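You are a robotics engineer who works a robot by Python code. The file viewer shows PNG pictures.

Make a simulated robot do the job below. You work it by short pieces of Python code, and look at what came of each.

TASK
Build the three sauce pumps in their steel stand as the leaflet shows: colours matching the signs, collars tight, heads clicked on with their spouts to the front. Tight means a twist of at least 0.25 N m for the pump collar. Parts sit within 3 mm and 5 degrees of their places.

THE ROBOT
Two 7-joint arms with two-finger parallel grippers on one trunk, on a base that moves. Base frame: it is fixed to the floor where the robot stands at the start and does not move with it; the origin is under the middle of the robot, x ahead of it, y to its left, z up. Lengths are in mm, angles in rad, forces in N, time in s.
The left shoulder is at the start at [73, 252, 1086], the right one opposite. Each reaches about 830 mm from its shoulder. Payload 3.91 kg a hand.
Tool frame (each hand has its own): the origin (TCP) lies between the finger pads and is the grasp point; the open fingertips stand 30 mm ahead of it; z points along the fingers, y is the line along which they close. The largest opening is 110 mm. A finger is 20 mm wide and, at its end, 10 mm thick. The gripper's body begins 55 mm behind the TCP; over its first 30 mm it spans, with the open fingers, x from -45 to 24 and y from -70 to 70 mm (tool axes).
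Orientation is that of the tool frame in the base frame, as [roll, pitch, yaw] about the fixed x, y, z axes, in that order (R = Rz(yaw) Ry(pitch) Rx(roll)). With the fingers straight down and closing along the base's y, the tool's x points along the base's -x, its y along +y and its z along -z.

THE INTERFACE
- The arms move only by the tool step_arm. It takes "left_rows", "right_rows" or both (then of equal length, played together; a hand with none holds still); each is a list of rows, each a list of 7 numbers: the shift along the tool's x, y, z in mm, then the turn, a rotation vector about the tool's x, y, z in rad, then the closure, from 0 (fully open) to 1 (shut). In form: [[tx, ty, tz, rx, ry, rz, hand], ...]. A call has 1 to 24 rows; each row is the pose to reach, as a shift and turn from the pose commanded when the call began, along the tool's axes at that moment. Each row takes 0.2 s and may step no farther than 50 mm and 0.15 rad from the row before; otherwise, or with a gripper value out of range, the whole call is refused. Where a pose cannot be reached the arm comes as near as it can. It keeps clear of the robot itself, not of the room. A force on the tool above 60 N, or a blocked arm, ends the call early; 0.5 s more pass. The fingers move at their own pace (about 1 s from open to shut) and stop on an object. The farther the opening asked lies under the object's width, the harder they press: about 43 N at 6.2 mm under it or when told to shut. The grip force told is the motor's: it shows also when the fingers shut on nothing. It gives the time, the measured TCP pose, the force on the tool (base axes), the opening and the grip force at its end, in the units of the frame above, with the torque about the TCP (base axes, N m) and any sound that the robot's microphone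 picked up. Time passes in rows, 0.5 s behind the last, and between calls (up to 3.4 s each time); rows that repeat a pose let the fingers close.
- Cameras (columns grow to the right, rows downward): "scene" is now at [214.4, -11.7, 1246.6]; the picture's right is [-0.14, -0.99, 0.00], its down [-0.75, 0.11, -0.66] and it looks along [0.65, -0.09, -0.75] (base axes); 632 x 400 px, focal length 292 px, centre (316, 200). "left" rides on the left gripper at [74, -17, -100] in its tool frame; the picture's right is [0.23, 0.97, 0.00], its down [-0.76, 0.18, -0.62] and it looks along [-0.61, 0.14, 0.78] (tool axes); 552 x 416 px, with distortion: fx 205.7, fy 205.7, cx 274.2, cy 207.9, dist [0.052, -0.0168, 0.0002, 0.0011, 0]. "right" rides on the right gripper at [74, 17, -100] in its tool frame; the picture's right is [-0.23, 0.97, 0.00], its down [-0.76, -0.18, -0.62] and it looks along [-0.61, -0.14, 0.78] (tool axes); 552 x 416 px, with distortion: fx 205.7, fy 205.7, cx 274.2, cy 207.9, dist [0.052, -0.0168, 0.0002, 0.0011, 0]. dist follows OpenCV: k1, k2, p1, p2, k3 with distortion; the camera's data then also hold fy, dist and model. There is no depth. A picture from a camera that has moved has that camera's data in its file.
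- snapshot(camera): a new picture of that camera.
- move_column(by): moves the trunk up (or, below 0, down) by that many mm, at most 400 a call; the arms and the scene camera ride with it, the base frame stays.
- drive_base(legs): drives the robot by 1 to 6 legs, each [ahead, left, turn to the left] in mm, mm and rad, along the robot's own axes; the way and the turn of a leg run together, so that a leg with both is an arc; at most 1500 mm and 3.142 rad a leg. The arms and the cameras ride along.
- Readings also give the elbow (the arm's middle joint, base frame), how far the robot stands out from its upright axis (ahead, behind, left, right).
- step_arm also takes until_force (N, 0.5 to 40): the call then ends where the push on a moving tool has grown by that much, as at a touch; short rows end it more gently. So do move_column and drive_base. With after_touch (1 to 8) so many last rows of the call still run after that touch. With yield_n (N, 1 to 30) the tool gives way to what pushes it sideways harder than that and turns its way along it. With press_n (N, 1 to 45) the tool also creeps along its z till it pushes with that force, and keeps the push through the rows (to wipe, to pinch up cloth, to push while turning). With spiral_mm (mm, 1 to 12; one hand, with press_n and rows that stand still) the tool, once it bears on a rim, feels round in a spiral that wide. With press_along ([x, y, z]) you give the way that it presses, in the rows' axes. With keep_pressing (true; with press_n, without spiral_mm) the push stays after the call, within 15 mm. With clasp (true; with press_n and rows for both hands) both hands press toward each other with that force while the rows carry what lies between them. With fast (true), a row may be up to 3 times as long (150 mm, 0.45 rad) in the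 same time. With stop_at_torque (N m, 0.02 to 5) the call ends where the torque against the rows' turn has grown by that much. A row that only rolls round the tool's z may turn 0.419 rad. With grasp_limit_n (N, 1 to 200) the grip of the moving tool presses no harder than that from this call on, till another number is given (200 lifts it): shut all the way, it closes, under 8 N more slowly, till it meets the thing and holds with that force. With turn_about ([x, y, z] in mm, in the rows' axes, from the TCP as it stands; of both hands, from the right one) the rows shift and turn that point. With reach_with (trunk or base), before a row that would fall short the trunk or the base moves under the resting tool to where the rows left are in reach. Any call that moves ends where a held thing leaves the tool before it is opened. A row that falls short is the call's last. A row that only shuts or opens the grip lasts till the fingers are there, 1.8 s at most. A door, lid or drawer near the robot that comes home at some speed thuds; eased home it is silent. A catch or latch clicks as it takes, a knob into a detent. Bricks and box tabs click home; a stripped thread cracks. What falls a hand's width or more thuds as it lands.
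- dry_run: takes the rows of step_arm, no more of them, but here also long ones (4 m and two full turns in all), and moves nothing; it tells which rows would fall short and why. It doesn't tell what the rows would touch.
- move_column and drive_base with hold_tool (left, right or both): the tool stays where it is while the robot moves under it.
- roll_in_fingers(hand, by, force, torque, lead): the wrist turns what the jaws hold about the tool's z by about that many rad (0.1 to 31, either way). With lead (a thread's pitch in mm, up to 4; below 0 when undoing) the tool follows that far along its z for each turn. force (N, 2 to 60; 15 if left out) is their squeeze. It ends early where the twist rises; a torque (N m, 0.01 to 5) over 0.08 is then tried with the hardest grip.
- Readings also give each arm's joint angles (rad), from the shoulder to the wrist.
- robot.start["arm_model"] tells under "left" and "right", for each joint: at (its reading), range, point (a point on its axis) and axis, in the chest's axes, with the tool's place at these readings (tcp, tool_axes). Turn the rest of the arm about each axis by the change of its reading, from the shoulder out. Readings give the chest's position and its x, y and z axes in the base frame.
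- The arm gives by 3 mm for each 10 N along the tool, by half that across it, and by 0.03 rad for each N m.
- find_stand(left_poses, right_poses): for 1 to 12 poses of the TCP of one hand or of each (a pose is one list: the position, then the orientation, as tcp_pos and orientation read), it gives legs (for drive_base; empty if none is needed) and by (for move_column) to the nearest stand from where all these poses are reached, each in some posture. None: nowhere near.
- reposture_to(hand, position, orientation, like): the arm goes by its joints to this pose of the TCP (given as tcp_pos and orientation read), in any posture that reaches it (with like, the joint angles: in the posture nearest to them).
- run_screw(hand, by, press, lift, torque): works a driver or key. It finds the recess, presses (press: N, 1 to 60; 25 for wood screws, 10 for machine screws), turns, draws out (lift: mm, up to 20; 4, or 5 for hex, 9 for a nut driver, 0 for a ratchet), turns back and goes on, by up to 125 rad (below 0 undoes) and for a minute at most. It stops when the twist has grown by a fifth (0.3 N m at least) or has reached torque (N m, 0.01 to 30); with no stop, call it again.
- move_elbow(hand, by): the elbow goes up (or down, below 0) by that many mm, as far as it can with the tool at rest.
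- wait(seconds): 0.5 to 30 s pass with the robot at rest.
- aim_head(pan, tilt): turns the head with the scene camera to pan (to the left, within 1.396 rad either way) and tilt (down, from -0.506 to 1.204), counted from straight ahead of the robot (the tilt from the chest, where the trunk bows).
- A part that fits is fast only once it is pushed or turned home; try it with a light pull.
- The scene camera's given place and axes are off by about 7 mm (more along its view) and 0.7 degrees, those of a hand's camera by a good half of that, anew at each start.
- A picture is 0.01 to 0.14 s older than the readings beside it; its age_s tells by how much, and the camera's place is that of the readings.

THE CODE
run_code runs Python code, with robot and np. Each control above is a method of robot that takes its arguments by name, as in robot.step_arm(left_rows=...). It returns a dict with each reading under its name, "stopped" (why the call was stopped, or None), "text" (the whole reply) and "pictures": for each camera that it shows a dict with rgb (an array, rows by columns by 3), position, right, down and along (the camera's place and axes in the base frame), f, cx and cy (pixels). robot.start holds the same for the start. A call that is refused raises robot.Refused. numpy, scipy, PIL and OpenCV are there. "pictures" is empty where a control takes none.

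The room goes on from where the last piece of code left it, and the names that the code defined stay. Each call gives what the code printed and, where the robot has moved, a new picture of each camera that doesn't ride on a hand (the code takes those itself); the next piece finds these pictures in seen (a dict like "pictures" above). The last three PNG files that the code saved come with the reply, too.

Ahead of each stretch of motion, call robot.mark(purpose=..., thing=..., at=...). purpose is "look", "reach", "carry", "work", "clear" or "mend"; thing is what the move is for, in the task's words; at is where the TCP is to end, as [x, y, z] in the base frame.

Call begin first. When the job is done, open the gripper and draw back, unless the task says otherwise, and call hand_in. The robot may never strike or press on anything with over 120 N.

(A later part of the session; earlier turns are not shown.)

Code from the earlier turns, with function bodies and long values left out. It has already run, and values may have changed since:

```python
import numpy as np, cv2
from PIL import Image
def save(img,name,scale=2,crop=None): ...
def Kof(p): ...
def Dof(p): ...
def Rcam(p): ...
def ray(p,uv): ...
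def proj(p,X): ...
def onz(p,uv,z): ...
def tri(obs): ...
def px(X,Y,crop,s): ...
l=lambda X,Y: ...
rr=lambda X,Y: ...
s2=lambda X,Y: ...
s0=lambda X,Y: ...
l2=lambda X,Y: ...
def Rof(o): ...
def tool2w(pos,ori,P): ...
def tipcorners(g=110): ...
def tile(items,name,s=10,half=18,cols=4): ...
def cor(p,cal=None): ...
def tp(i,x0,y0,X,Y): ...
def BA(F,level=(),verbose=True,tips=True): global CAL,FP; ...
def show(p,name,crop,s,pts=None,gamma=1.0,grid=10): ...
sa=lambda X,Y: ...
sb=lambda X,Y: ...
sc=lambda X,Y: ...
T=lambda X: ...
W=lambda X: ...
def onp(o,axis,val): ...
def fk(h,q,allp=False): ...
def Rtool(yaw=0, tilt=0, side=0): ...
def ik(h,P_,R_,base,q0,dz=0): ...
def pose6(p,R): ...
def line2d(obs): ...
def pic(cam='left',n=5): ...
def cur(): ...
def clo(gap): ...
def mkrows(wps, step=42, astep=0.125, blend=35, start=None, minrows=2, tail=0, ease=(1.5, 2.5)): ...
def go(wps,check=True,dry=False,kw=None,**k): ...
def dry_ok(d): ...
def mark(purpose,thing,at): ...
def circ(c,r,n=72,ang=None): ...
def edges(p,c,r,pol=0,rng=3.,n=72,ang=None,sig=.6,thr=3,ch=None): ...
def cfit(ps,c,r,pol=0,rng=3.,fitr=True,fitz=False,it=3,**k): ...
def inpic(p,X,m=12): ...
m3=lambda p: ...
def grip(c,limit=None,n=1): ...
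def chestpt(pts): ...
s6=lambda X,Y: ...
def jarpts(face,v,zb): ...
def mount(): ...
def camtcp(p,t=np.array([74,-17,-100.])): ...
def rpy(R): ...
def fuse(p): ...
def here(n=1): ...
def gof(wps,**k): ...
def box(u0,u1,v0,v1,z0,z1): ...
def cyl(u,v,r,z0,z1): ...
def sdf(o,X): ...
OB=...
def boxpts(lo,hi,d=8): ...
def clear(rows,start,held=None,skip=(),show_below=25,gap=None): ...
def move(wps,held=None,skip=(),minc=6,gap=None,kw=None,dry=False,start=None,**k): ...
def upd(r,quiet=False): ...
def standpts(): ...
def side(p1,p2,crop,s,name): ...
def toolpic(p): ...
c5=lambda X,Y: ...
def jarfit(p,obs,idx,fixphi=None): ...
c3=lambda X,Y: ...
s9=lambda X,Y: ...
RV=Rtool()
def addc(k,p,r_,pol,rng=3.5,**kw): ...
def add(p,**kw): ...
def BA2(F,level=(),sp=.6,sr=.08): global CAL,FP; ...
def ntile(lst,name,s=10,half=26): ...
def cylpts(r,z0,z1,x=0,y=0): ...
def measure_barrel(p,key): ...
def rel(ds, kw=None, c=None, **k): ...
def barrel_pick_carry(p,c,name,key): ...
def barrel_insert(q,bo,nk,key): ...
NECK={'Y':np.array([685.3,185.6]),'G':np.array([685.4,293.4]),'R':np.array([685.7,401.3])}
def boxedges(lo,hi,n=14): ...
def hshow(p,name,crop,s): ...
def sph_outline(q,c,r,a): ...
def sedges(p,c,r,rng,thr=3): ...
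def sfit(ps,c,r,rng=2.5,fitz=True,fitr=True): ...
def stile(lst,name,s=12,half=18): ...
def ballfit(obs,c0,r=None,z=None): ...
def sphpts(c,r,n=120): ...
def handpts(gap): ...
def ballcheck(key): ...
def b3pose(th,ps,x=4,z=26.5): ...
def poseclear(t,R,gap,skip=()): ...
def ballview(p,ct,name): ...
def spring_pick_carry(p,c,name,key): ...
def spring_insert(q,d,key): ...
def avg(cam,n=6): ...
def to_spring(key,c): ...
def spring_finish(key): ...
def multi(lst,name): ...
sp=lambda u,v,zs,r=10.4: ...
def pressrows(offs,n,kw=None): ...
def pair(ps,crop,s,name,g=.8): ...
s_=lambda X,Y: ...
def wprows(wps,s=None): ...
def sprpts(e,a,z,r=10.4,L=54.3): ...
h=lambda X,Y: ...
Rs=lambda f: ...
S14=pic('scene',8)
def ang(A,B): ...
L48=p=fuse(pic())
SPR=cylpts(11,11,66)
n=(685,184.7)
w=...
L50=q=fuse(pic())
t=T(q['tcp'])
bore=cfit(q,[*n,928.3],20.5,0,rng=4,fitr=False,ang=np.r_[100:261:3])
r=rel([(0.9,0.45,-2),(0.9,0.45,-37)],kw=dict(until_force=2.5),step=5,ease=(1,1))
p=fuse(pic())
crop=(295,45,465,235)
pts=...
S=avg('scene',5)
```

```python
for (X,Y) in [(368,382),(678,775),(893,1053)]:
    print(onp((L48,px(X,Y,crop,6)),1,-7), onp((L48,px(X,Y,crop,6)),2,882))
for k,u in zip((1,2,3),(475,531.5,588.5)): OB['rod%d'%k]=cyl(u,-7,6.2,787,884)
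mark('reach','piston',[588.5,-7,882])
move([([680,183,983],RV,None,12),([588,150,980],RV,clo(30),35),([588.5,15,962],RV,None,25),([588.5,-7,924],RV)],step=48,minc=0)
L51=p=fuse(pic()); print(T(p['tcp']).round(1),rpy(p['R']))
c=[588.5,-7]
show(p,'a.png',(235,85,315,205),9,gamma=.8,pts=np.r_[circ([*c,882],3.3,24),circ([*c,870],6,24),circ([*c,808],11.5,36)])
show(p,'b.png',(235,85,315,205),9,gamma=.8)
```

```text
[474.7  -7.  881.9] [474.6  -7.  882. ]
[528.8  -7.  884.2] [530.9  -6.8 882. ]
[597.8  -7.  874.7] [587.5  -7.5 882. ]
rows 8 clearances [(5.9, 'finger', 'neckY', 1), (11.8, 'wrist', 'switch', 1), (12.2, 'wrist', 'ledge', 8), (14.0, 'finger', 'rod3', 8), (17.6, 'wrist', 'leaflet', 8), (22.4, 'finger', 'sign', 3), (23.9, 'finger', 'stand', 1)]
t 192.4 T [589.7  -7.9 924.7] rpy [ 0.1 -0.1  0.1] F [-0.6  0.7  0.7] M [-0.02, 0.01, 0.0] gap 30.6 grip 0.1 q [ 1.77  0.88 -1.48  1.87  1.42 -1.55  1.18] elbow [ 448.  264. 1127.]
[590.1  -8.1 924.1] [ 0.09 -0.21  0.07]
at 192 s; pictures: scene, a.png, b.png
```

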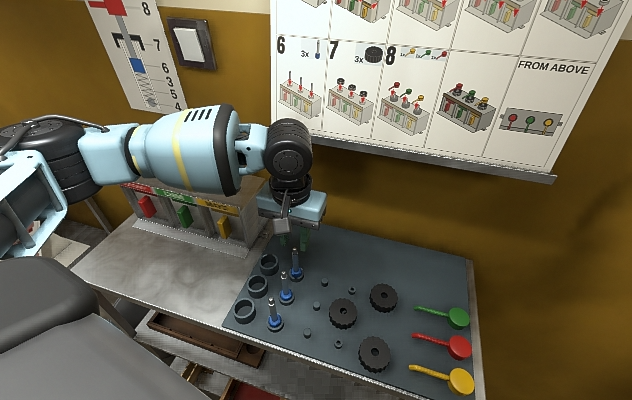

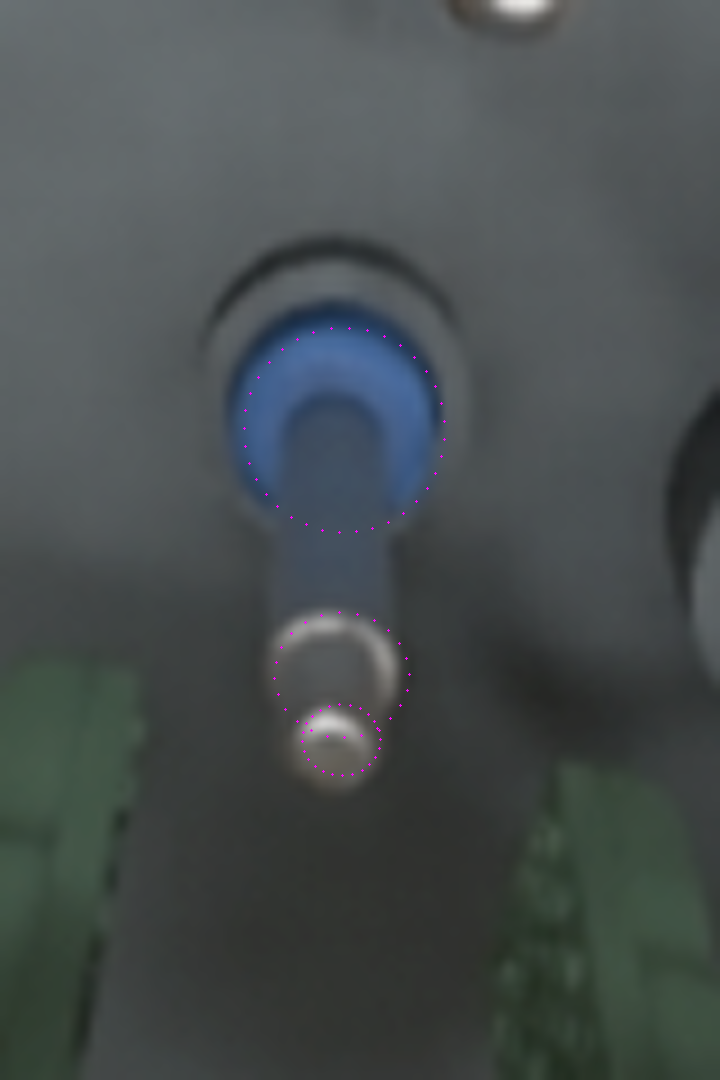

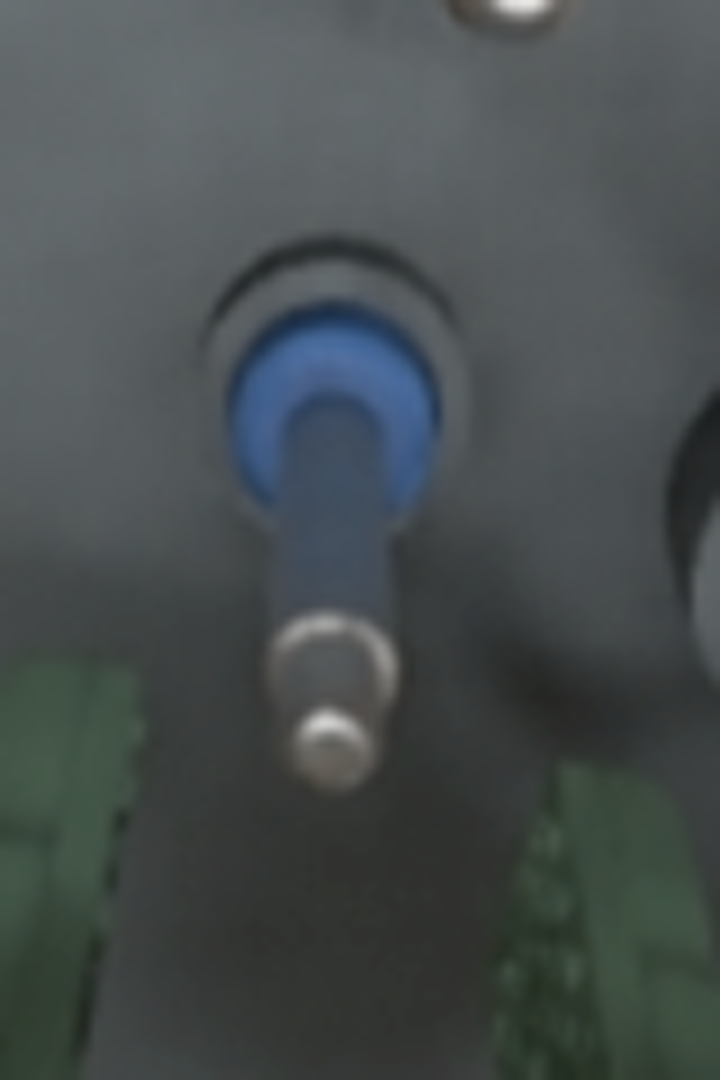

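```python
def blue(p,c,r=12,**k): return cfit(p,c,r,ch=np.array([.7,0.2,-.9]),**k)
sh=cfit(p,[588.5,-7.8,870],6,-1,rng=2,fitr=False,ang=np.r_[90:271:5]); print(sh)
print(blue(p,[588.5,-8,805],12,rng=2.5,ang=np.r_[60:301:5]))
c=sh[0]
move([([c[0],c[1],882],RV,clo(24))],start=(p['tcp'],p['R']),skip=('rod3',),step=25)
grip(1.0,limit=35); OB.pop('rod3')
L52=q=fuse(pic()); t=T(q['tcp']); print(t)
show(q,'a.png',(235,105,315,225),9,gamma=.8,pts=np.r_[circ([*t[:2],882],3.3,24),circ([*t[:2],870],6,24),circ([*t[:2],805],12,36)])
print(blue(q,[*t[:2],805],12,rng=2.5,ang=np.r_[90:271:5]))
```

```text
(array([588.66912252,  -7.97699872, 870.        ]), 6, np.float64(0.10888789406681687), 37)
(array([589.32208367,  -7.9660697 , 805.        ]), np.float64(11.791721659834431), np.float64(0.11336834370392171), 49)
rows 4 clearances [(9.9, 'wrist', 'ledge', 2), (16.7, 'wrist', 'leaflet', 1)]
t 193.7 T [588.   -7.8 882.9] rpy [ 0.2 -0.1 -0.2] F [0.5 0.5 0.6] M [0.03, -0.02, 0.04] gap 23.7 grip 0.0 q [ 1.7   0.87 -1.5   1.84  1.35 -1.48  1.18] elbow [ 443.  261. 1107.]
t 194.7 T [588.   -7.8 882.9] rpy [ 0.2 -0.1 -0.2] F [ 0.2  0.1 -0.3] M [-0.02, 0.03, -0.01] gap 10.6 grip 31.7 q [ 1.7   0.87 -1.5   1.85  1.35 -1.48  1.18] elbow [ 443.  261. 1107.]
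[587.78024525  -7.16396602 883.29434437]
(array([590.11055715,  -7.08823733, 805.        ]), np.float64(11.867725176185875), np.float64(0.07424521112661595), 37)
at 195 s; pictures: scene, a.png
```

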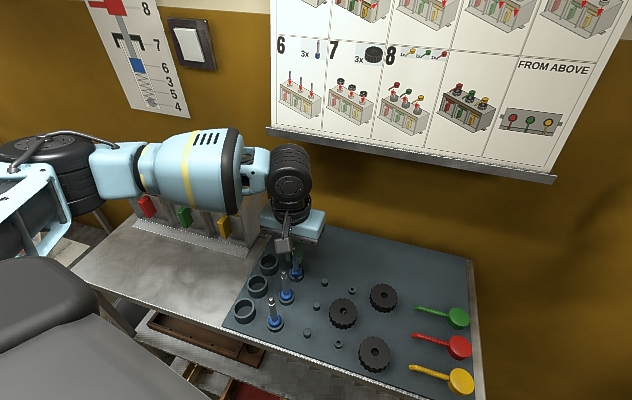

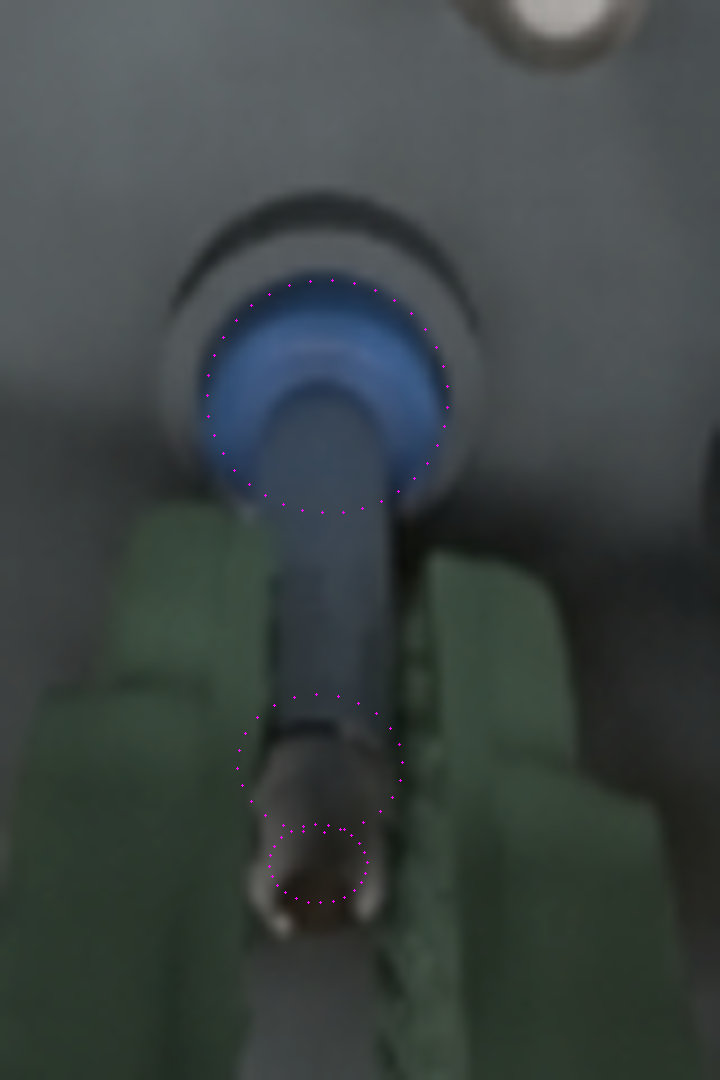

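```python
PIS=np.r_[cylpts(12,75,96),cylpts(6,0,75)]
n=(685.2-1.3,401)
w=[([t[0],t[1],925],RV,None,20),([582,20,1020],RV,None,35),([590,160,1046],RV,None,40),([n[0]-8,n[1]-22,1048],RV,None,18),([*n,1029],RV)]
mark('carry','piston',[*n,1029])
r=move(w,held=PIS,gap=11,step=44,skip=('mat','table','pcup3'),minc=3)
L53=q=fuse(pic()); t=T(q['tcp'])
bore=cfit(q,[685.2,401,928.3],20.5,0,rng=4,fitr=False,ang=np.r_[100:261:3]); print(t.round(1),rpy(q['R']),bore)
def inhand(q,X): return q['tcp']+np.array(X)@q['R'].T
def hcirc(q,x,y,z,r,n=36): return inhand(q,[[x+r*np.cos(a),y+r*np.sin(a),z] for a in np.linspace(0,2*np.pi,n,endpoint=False)])
show(q,'a.png',(240,95,315,195),10,gamma=.9,pts=np.r_[circ(bore[0],12.3,36),hcirc(q,-1.3,0,95.3,11.8)])
show(q,'b.png',(240,95,315,195),10,gamma=.9)
```

```text
rows 15 clearances [(4.0, 'held', 'neckR', 15), (11.5, 'wrist', 'ledge', 1), (18.8, 'wrist', 'leaflet', 2), (22.0, 'held', 'stand', 15), (22.4, 'held', 'sign', 9), (23.1, 'held', 'neckG', 12), (24.8, 'body', 'ledge', 6)]
t 198.2 T [ 684.4  403.4 1025.6] rpy [-0.2  0.1 -0.1] F [ 0.3  0.4 -0.5] M [-0.02, -0.02, -0.03] gap 10.6 grip 31.0 q [ 1.94  1.16 -1.31  0.85  1.41 -1.73 -0.13] elbow [ 386.  336. 1171.]
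[ 684.5  403.  1025.5] [-0.15  0.07 -0.1 ] (array([686.02897156, 400.89321681, 928.3       ]), 20.5, np.float64(0.12322069577001127), 54)
at 198 s; pictures: scene, a.png, b.png
```

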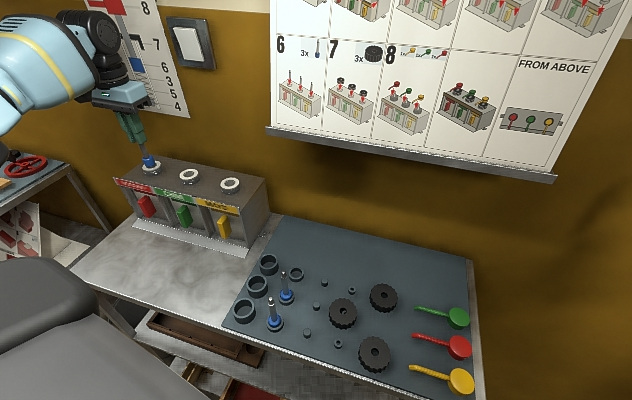

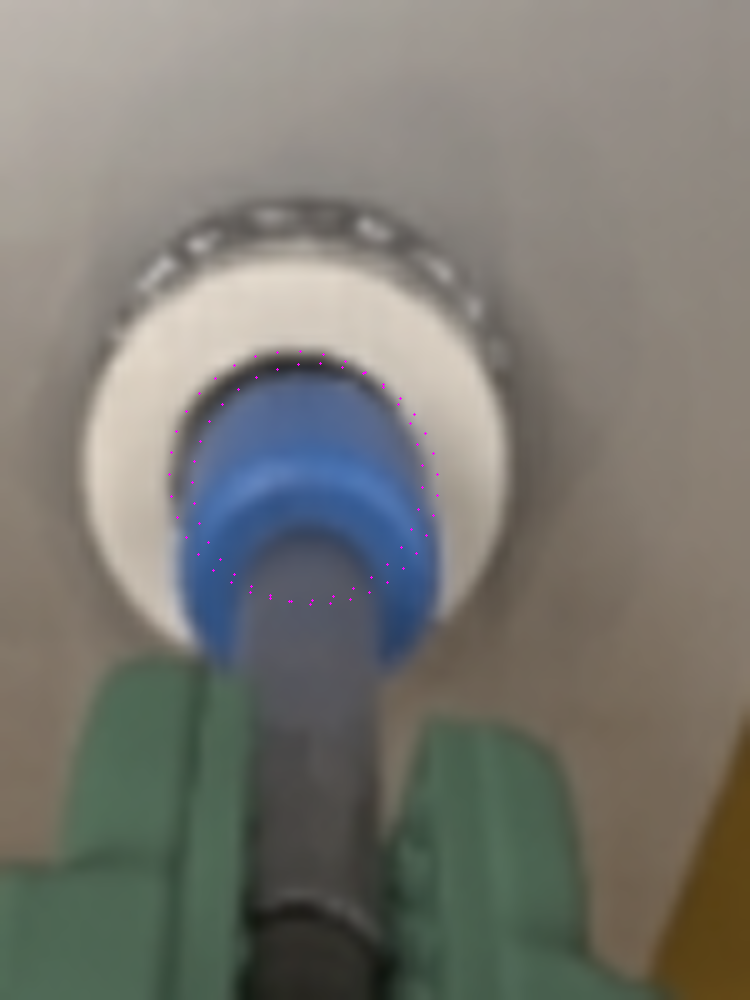

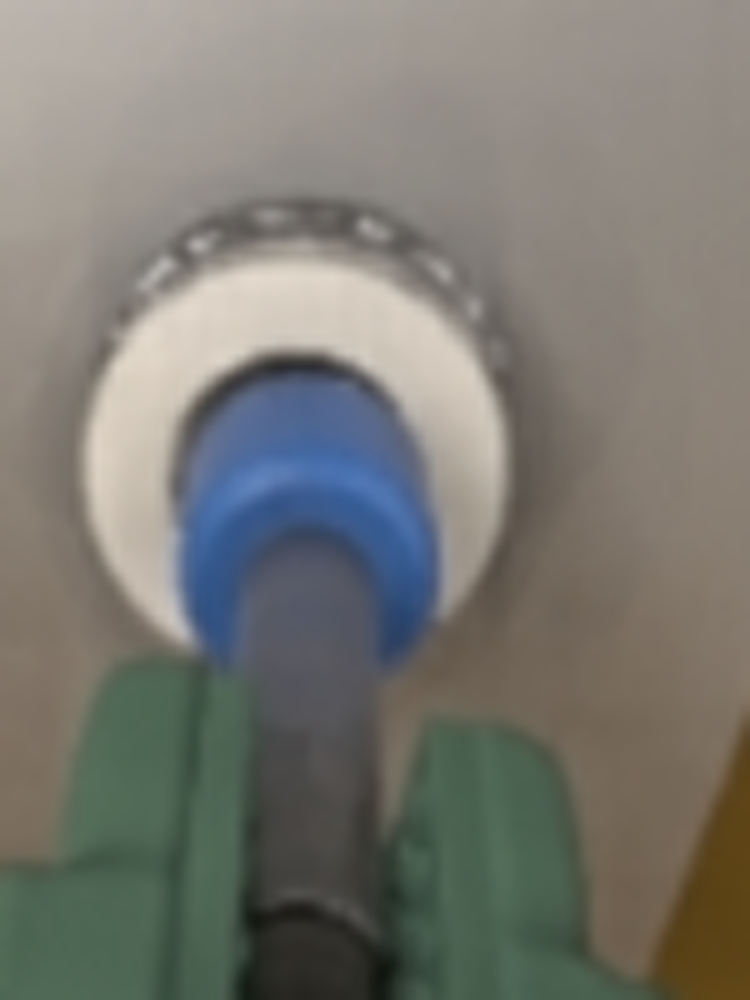

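```python
d=bore[0]-T(inhand(q,[-1.3,0,95.3])); print(d)
mark('carry','piston',[684.5,401,966])
r=rel([(d[0],d[1],-0.3,0.5),(d[0],d[1],962-t[2])],kw=dict(until_force=3),step=5,ease=(1.5,1))
L54=q=fuse(pic()); print(T(q['tcp']))
show(q,'b.png',(225,105,325,235),7,gamma=.8)
```

```text
[ 0.39564497 -1.84568476 -1.85847327]
t 201.4 T [683.9 399.5 975.5] rpy [-0.3  0.2 -0.1] F [ 0.1 -0.1 -0.6] M [0.01, 0.01, 0.0] gap 10.6 grip 31.5 q [ 1.85  1.17 -1.36  0.87  1.48 -1.61 -0.11] elbow [ 384.  336. 1156.]
   > stopped in row 14 (left hand): the force on the tool changed by as much as was asked; the commanded pose now lies on the row's line, as far along as the tool got
[683.75144978 399.93455263 975.15498601]
at 202 s; pictures: scene, b.png
```

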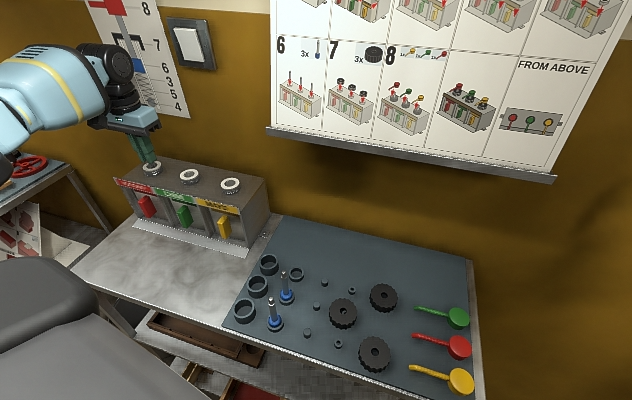

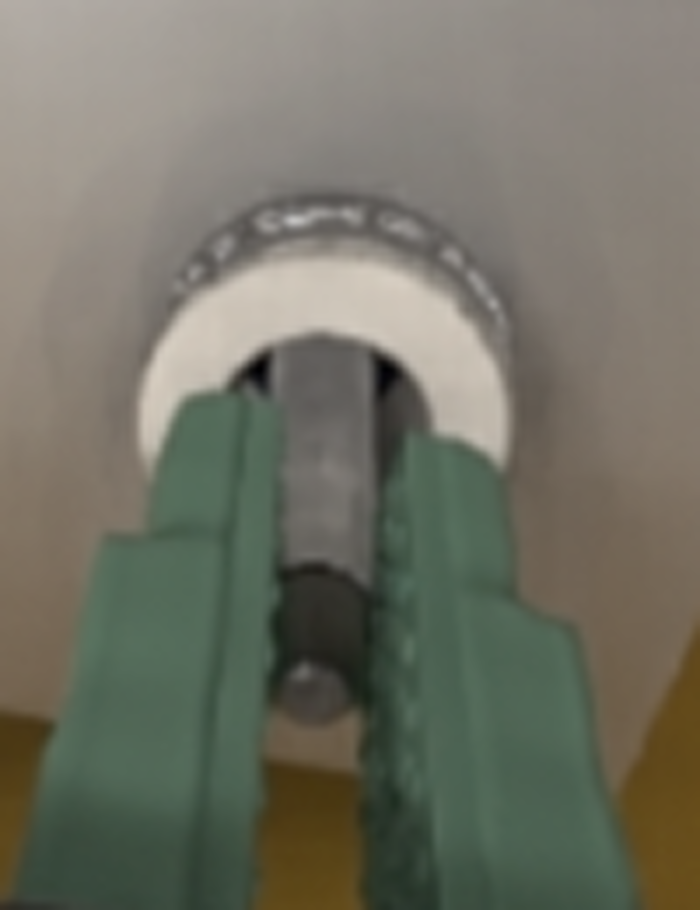

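```python
mark('clear','piston',[684,400,975])
grip(clo(30))
L55=q=fuse(pic()); t=T(q['tcp']); print(t)
fl=cfit(q,[685.2,401,928.3],20.5,0,rng=4,fitr=False,ang=np.r_[120:241:3]); print(fl)
c=fl[0]
show(q,'b.png',(225,105,325,235),8,gamma=.8,pts=np.r_[circ(c,12.3,36),circ([*c[:2],t[2]-1.3],3.3,24),circ([*c[:2],t[2]-13.3],6,24)])
pair([L54,L55],(235,125,315,225),7,'a.png')
Image.fromarray(cv2.resize(S14['rgb'][0:130,80:200].astype(np.uint8),None,fx=8,fy=8,interpolation=cv2.INTER_CUBIC)).save('c.png')
```

```text
t 202.2 T [683.9 399.3 975.5] rpy [-0.3  0.2 -0.1] F [1.1 0.6 0.2] M [0.01, -0.01, -0.03] gap 30.5 grip 0.1 q [ 1.85  1.17 -1.36  0.87  1.48 -1.61 -0.11] elbow [ 384.  336. 1156.]
[683.75743776 399.79157362 975.10465235]
(array([684.64907539, 400.02574382, 928.3       ]), 20.5, np.float64(0.13755938708315532), 41)
at 202 s; pictures: scene, b.png, a.png, c.png
```

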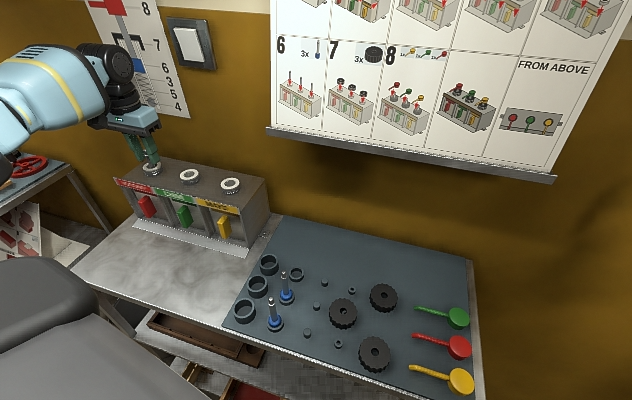

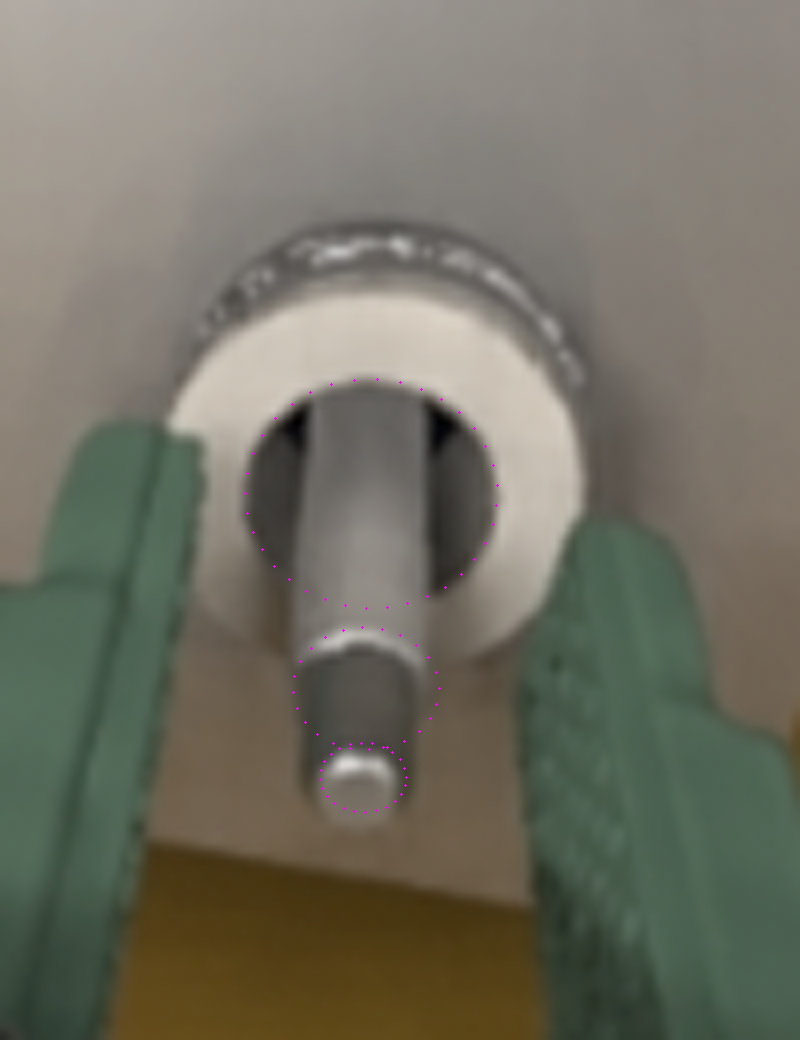

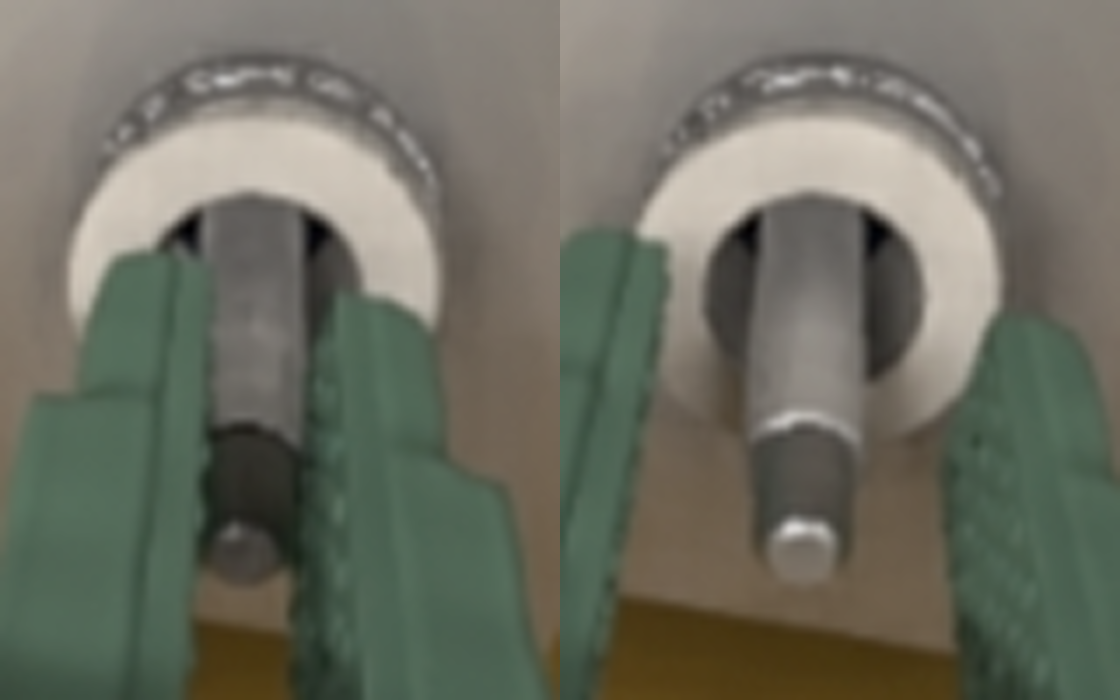

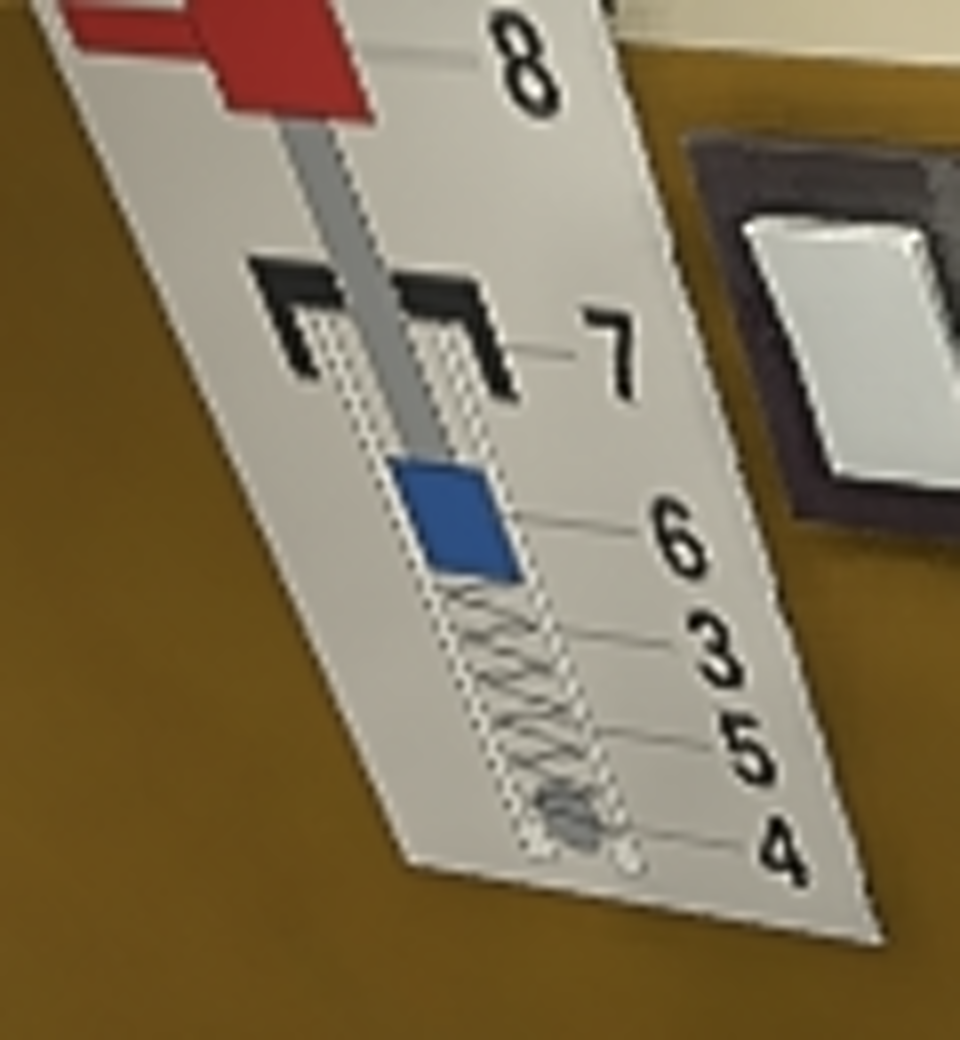

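```python
def rectify(p,u,v0,v1,z0,z1,s):
    vs=np.arange(v0,v1,-1/s); zs=np.arange(z0,z1,-1/s); V,Z=np.meshgrid(vs,zs)
    X=W(np.stack([np.full(V.size,u),V.ravel(),Z.ravel()],1)); U=proj(cor(p),X).reshape(*V.shape,2).astype(np.float32)
    return cv2.remap(p['rgb'].astype(np.uint8),U[...,0],U[...,1],cv2.INTER_CUBIC)
S14['cam']='scene'
for uv in [(131,107),(190,117),(88,0)]: print(onp((S14,uv),0,768))
im=rectify(S14,768,500,310,1270,1000,4)
for k in range(0,im.shape[0],40): im[k,:15]=255
Image.fromarray(im).save('a.png')
```

```text
[ 768.   486.4 1029.4]
[ 768.   315.9 1029.4]
[ 768.   476.3 1249.8]
at 202 s; pictures: a.png
```

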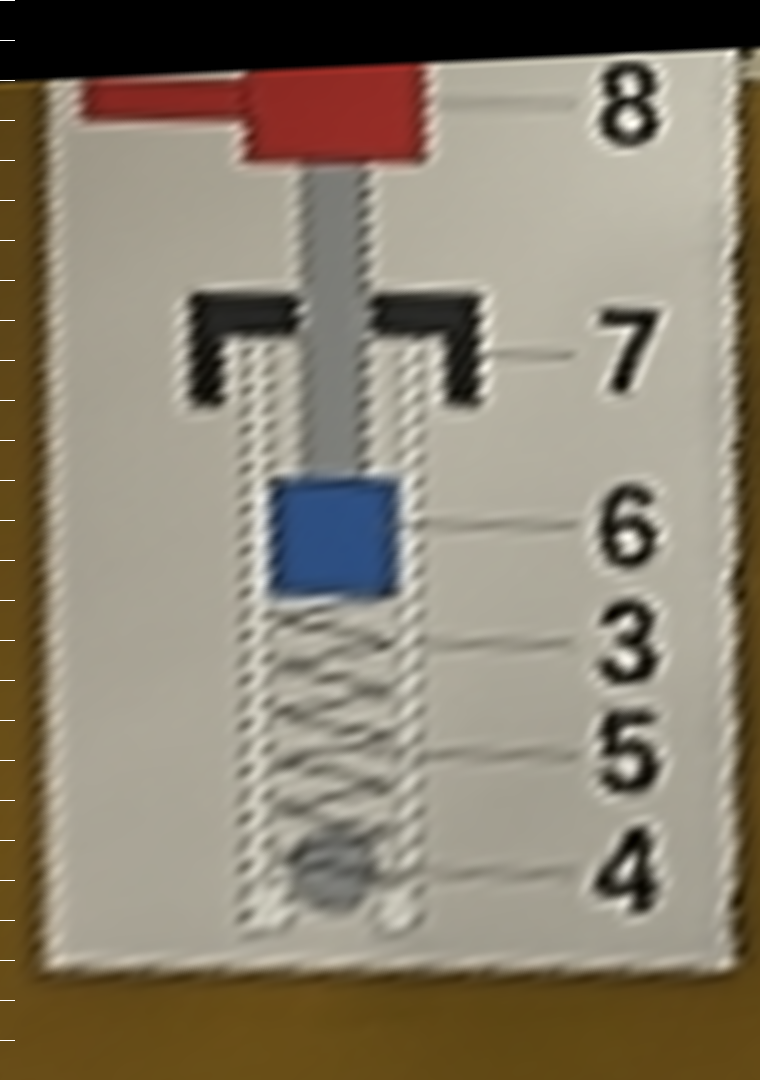

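```python
OB['rodR']=cyl(685.2,401,6.5,900,975)
def to_piston(key,u):
    n=NECK[key]; mark('reach','piston',[u,-7.5,882])
    move([([n[0]-35,n[1]-4,985],RV,None,20),([min(u+45,586),min(150,n[1]-60),975],RV,clo(30),45),([u,18,952],RV,None,25),([u,-7.5,924],RV)],step=48,minc=3)
    p=fuse(pic()); print(T(p['tcp']).round(1),rpy(p['R']))
    sh=cfit(p,[u,-7.5,870],6,-1,rng=2.5,fitr=False,ang=np.r_[90:271:5]); b=blue(p,[u,-7.5,805],12,rng=2.5,ang=np.r_[60:301:5]); print(sh,b)
    c=sh[0][:2]
    show(p,'a.png',(235,85,315,205),8,gamma=.8,pts=np.r_[circ([*c,882],3.3,24),circ([*c,870],6,24),circ(b[0],b[1],36)])
    return p,sh[0],b[0]
L56,sh,b=to_piston('R',531.5)
```

```text
rows 12 clearances [(7.2, 'finger', 'rodR', 2), (13.7, 'finger', 'rod2', 12), (17.1, 'finger', 'neckR', 1), (21.8, 'finger', 'sign', 5)]
t 205.0 T [534.2  -7.1 924.2] rpy [-0.2  0.2  0. ] F [0.2 0.  0.6] M [0.01, 0.0, -0.01] gap 30.5 grip 0.1 q [ 1.71  0.95 -1.43  2.09  1.4  -1.58  1.32] elbow [ 430.  283. 1118.]
[533.6  -6.5 923.5] [-0.13  0.12  0.08]
(array([531.62662955,  -7.13242252, 870.        ]), 6, np.float64(0.11097197617548549), 34) (array([532.26796356,  -6.93625783, 805.        ]), np.float64(11.787404096997133), np.float64(0.10164835025147995), 49)
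at 205 s; pictures: scene, a.png
```

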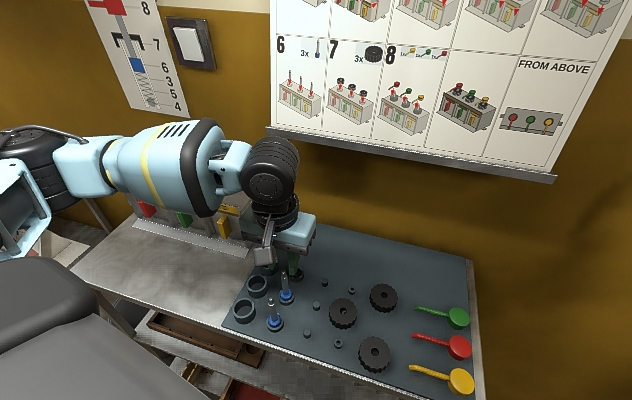

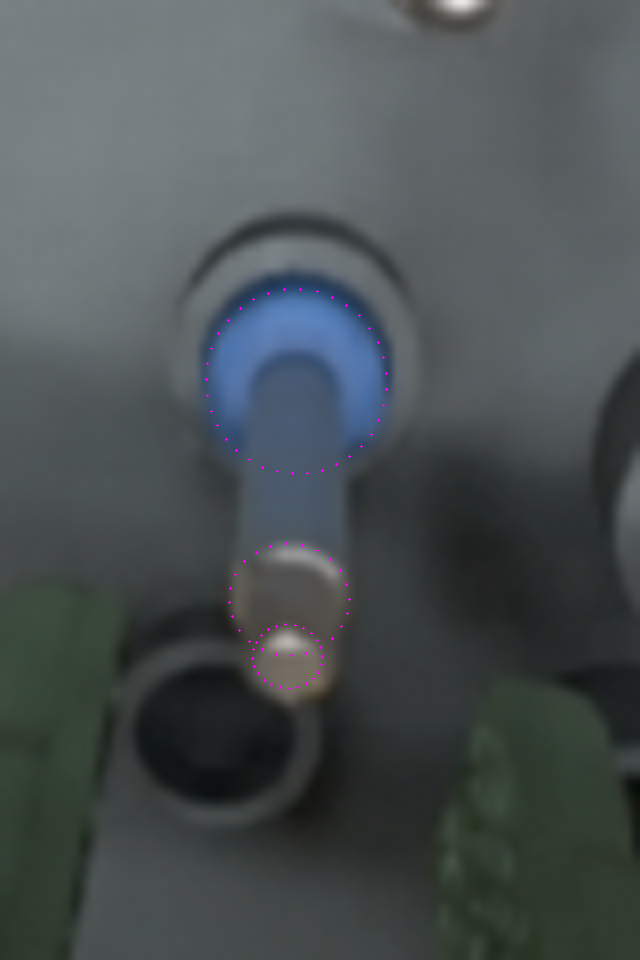

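```python
def piston_pick_carry(p,sh,name,cup,key):
    mark('reach','piston',[sh[0],sh[1],882])
    move([([sh[0]+.2,sh[1],882],RV,clo(24))],start=(p['tcp'],p['R']),skip=(name,),step=25)
    grip(1.0,limit=35); OB.pop(name)
    q=fuse(pic()); t=T(q['tcp']); b=blue(q,[*t[:2],805],12,rng=2.5,ang=np.r_[90:271:5]); print(t,b)
    off=q['R'].T@(W(b[0]+[-0.9,0,-17])-q['tcp']); print('piston foot in hand',off)
    n=np.array(NECK[key])+[off[0],0]
    w=[([t[0],t[1],925],RV,None,20),([min(t[0]+25,582),20,1020],RV,None,35),([588,135,1046],RV,None,40),([n[0]-12,n[1]-(18 if key!='Y' else 6),1049],RV,None,18),([*n,1031],RV)]
    mark('carry','piston',[*n,1031])
    move(w,held=PIS,gap=11,step=44,skip=('mat','table',cup),minc=3)
    q=fuse(pic()); t=T(q['tcp'])
    bore=cfit(q,[*NECK[key],928.3],20.5,0,rng=4,fitr=False,ang=np.r_[100:261:3]); print(t.round(1),rpy(q['R']),bore)
    show(q,'a.png',(240,95,315,195),10,gamma=.9,pts=np.r_[circ(bore[0],12.3,36),hcirc(q,*off,11.8)])
    d=bore[0]-T(inhand(q,off)); print('d',d)
    return q,d,off
L57,d,off=piston_pick_carry(L56,sh,'rod2','pcup2','G')
```

```text
rows 4 clearances []
t 206.4 T [530.8  -8.7 883. ] rpy [-0.  -0.2  0.1] F [-0.8 -0.6  0.6] M [-0.01, 0.0, 0.02] gap 24.0 grip 0.2 q [ 1.66  0.94 -1.5   2.07  1.31 -1.5   1.33] elbow [ 429.  283. 1100.]
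t 207.3 T [530.6  -8.3 882.4] rpy [-0.  -0.2  0.1] F [ 0.2 -0.2 -1. ] M [0.01, -0.01, -0.01] gap 10.5 grip 31.1 q [ 1.66  0.94 -1.5   2.07  1.31 -1.5   1.33] elbow [ 429.  283. 1100.]
[530.34774081  -7.82521595 883.31839878] (array([531.71310034,  -7.30973473, 805.        ]), np.float64(11.563554968476225), np.float64(0.13968319716056996), 37)
piston foot in hand [-0.01199511  0.38992925 95.32013028]
rows 13 clearances [(6.0, 'held', 'neckG', 13), (6.7, 'wrist', 'switch', 13), (20.8, 'body', 'switch', 13), (22.9, 'held', 'sign', 9), (24.0, 'held', 'stand', 13)]
t 210.4 T [ 687.2  293.5 1029.4] rpy [-0.3  0.1 -0. ] F [-0.4  0.4 -0.6] M [-0.01, 0.01, 0.02] gap 10.5 grip 30.6 q [ 1.9   1.16 -1.31  1.2   1.48 -1.74  0.23] elbow [ 389.  335. 1168.]
[ 687.3  294.  1029.3] [-0.23  0.12  0.03] (array([684.7190384 , 293.62671496, 928.3       ]), 20.5, np.float64(0.0837269201164714), 54)
d [-2.35688607 -0.42976061 -5.68816153]
at 210 s; pictures: scene, a.png
```

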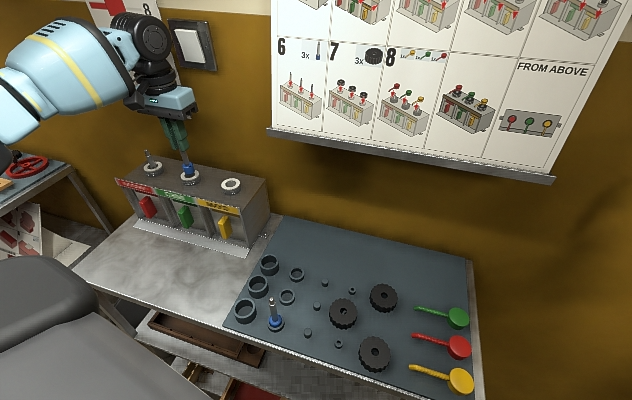

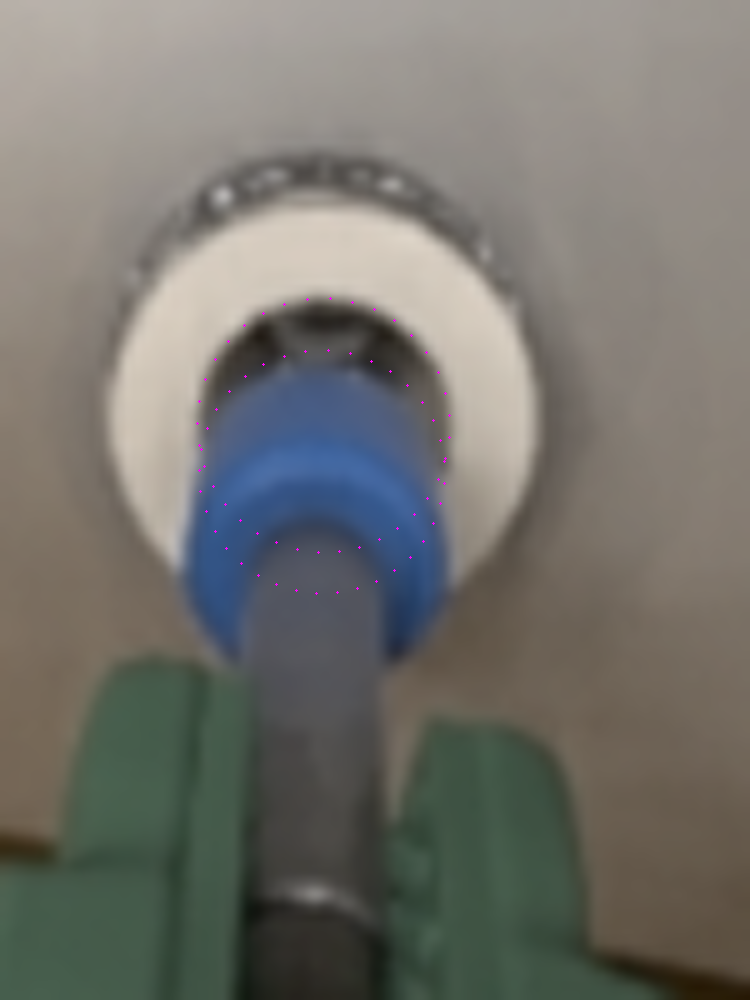

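```python
def piston_insert(q,d,key):
    t=T(q['tcp']); mark('carry','piston',[t[0]+d[0],t[1]+d[1],975])
    r=rel([(d[0],d[1],-2.5,1),(d[0],d[1],969-t[2])],kw=dict(until_force=2.5),step=5,ease=(1.5,1.5))
    q=fuse(pic()); t=T(q['tcp']); print(t)
    if t[2]<979:
        mark('clear','piston',t); grip(clo(30))
        q=fuse(pic()); t=T(q['tcp'])
    fl=cfit(q,[*NECK[key],928.3],20.5,0,rng=4,fitr=False,ang=np.r_[120:241:3]); c=fl[0]; print(t,fl)
    show(q,'b.png',(225,105,325,235),7,gamma=.8,pts=np.r_[circ(c,12.3,36),circ([*c[:2],973.8],3.3,24),circ([*c[:2],961.8],6,24)])
    return q
L58=piston_insert(L57,d+[-.45,0,0],'G')
```

```text
t 213.7 T [684.  293.4 974.6] rpy [-0.3  0.2 -0. ] F [0.4 0.1 0. ] M [0.05, 0.04, 0.02] gap 10.5 grip 31.1 q [ 1.78  1.18 -1.31  1.24  1.48 -1.63  0.24] elbow [ 380.  337. 1151.]
   > stopped in row 14 (left hand): the force on the tool changed by as much as was asked; the commanded pose now lies on the row's line, as far along as the tool got
[683.90296921 293.51163028 974.53111077]
t 214.2 T [683.9 293.2 974.6] rpy [-0.3  0.2 -0. ] F [ 0.3 -0.2 -0.1] M [0.01, -0.03, 0.01] gap 29.4 grip 0.1 q [ 1.78  1.18 -1.31  1.24  1.48 -1.63  0.24] elbow [ 380.  337. 1151.]
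[683.81666985 293.36164299 974.48607463] (array([684.28163125, 293.31763378, 928.3       ]), 20.5, np.float64(0.07482093093732152), 41)
at 214 s; pictures: scene, b.png
```

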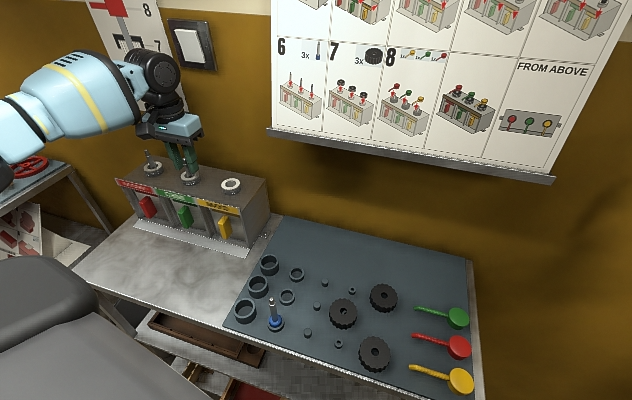

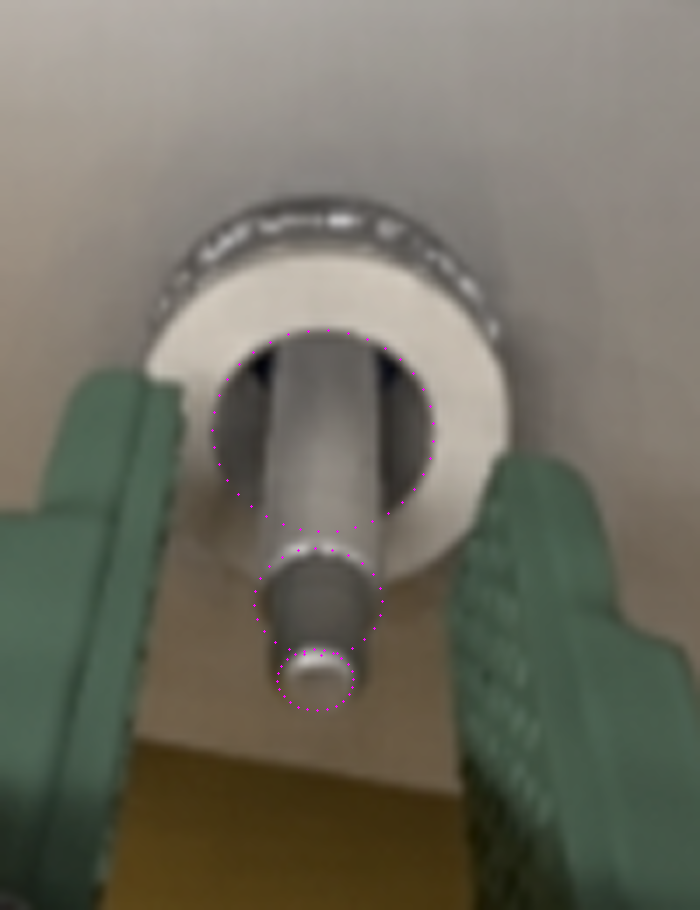

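```python
OB['rodG']=cyl(685,293.4,6.5,900,975)
L59,sh,b=to_piston('G',475)
```

```text
rows 11 clearances [(8.3, 'finger', 'rodG', 1), (11.3, 'wrist', 'switch', 1), (13.7, 'finger', 'rod1', 11), (16.5, 'finger', 'neckG', 1), (24.1, 'finger', 'sign', 3)]
t 216.8 T [474.3  -8.  923.1] rpy [ 0.1 -0.   0. ] F [0.4 0.9 0.2] M [-0.01, 0.0, -0.01] gap 29.4 grip 0.2 q [ 1.64  0.99 -1.4   2.29  1.36 -1.61  1.48] elbow [ 416.  296. 1109.]
[474.2  -7.7 923.5] [0.07 0.01 0.07]
(array([474.40947654,  -8.06785105, 870.        ]), 6, np.float64(0.08791312329831133), 37) (array([475.18113039,  -8.05691805, 805.        ]), np.float64(11.927862808191172), np.float64(0.09939619079115931), 49)
at 217 s; pictures: scene, a.png
```

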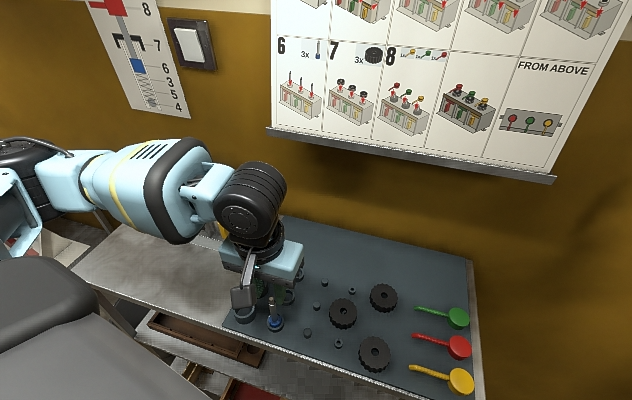

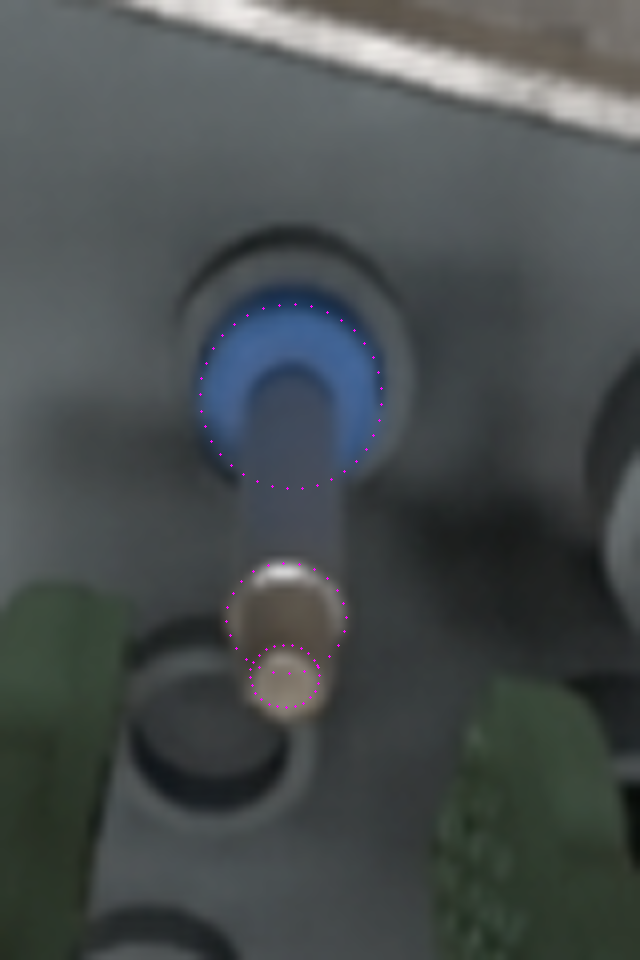

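```python
NECK['Y']=(684.8,184.8); NECK['G']=(684.8,293.4); NECK['R']=(685.2,400.8)
L60,d,off=piston_pick_carry(L59,sh,'rod1','pcup1','Y')
```

```text
rows 4 clearances []
t 218.2 T [474.   -7.3 882.2] rpy [ 0.1 -0.2 -0.4] F [-0.8 -0.1 -0.3] M [0.01, 0.02, 0.0] gap 24.6 grip 0.0 q [ 1.57  0.98 -1.47  2.25  1.25 -1.53  1.46] elbow [ 416.  294. 1092.]
t 219.2 T [474.   -7.3 882.2] rpy [ 0.1 -0.2 -0.4] F [-0.3  0.3  0.4] M [-0.01, 0.01, 0.0] gap 10.6 grip 31.0 q [ 1.57  0.98 -1.47  2.25  1.25 -1.53  1.46] elbow [ 416.  294. 1092.]
[473.82595118  -7.35108396 881.92609022] (array([474.83495745,  -6.88347401, 805.        ]), np.float64(12.019321174665343), np.float64(0.0936273719827341), 37)
piston foot in hand [ 0.11216044  0.31263695 93.92673018]
rows 12 clearances [(6.0, 'held', 'neckY', 12), (10.8, 'wrist', 'switch', 12), (21.2, 'body', 'switch', 12), (22.2, 'held', 'sign', 9), (24.0, 'held', 'stand', 12)]
t 222.0 T [ 686.3  184.9 1030.8] rpy [-0.3  0.2  0.2] F [ 0.2  0.7 -1.1] M [0.03, -0.02, 0.04] gap 10.5 grip 30.4 q [ 1.86  1.05 -1.26  1.4   1.48 -1.78  0.53] elbow [ 411.  313. 1161.]
[ 686.2  185.  1031.1] [-0.22  0.19  0.15] (array([685.34454193, 184.434076  , 928.3       ]), 20.5, np.float64(0.09622195034211607), 54)
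d [-0.40128651 -0.50390282 -8.84896865]
at 222 s; pictures: scene, a.png
```

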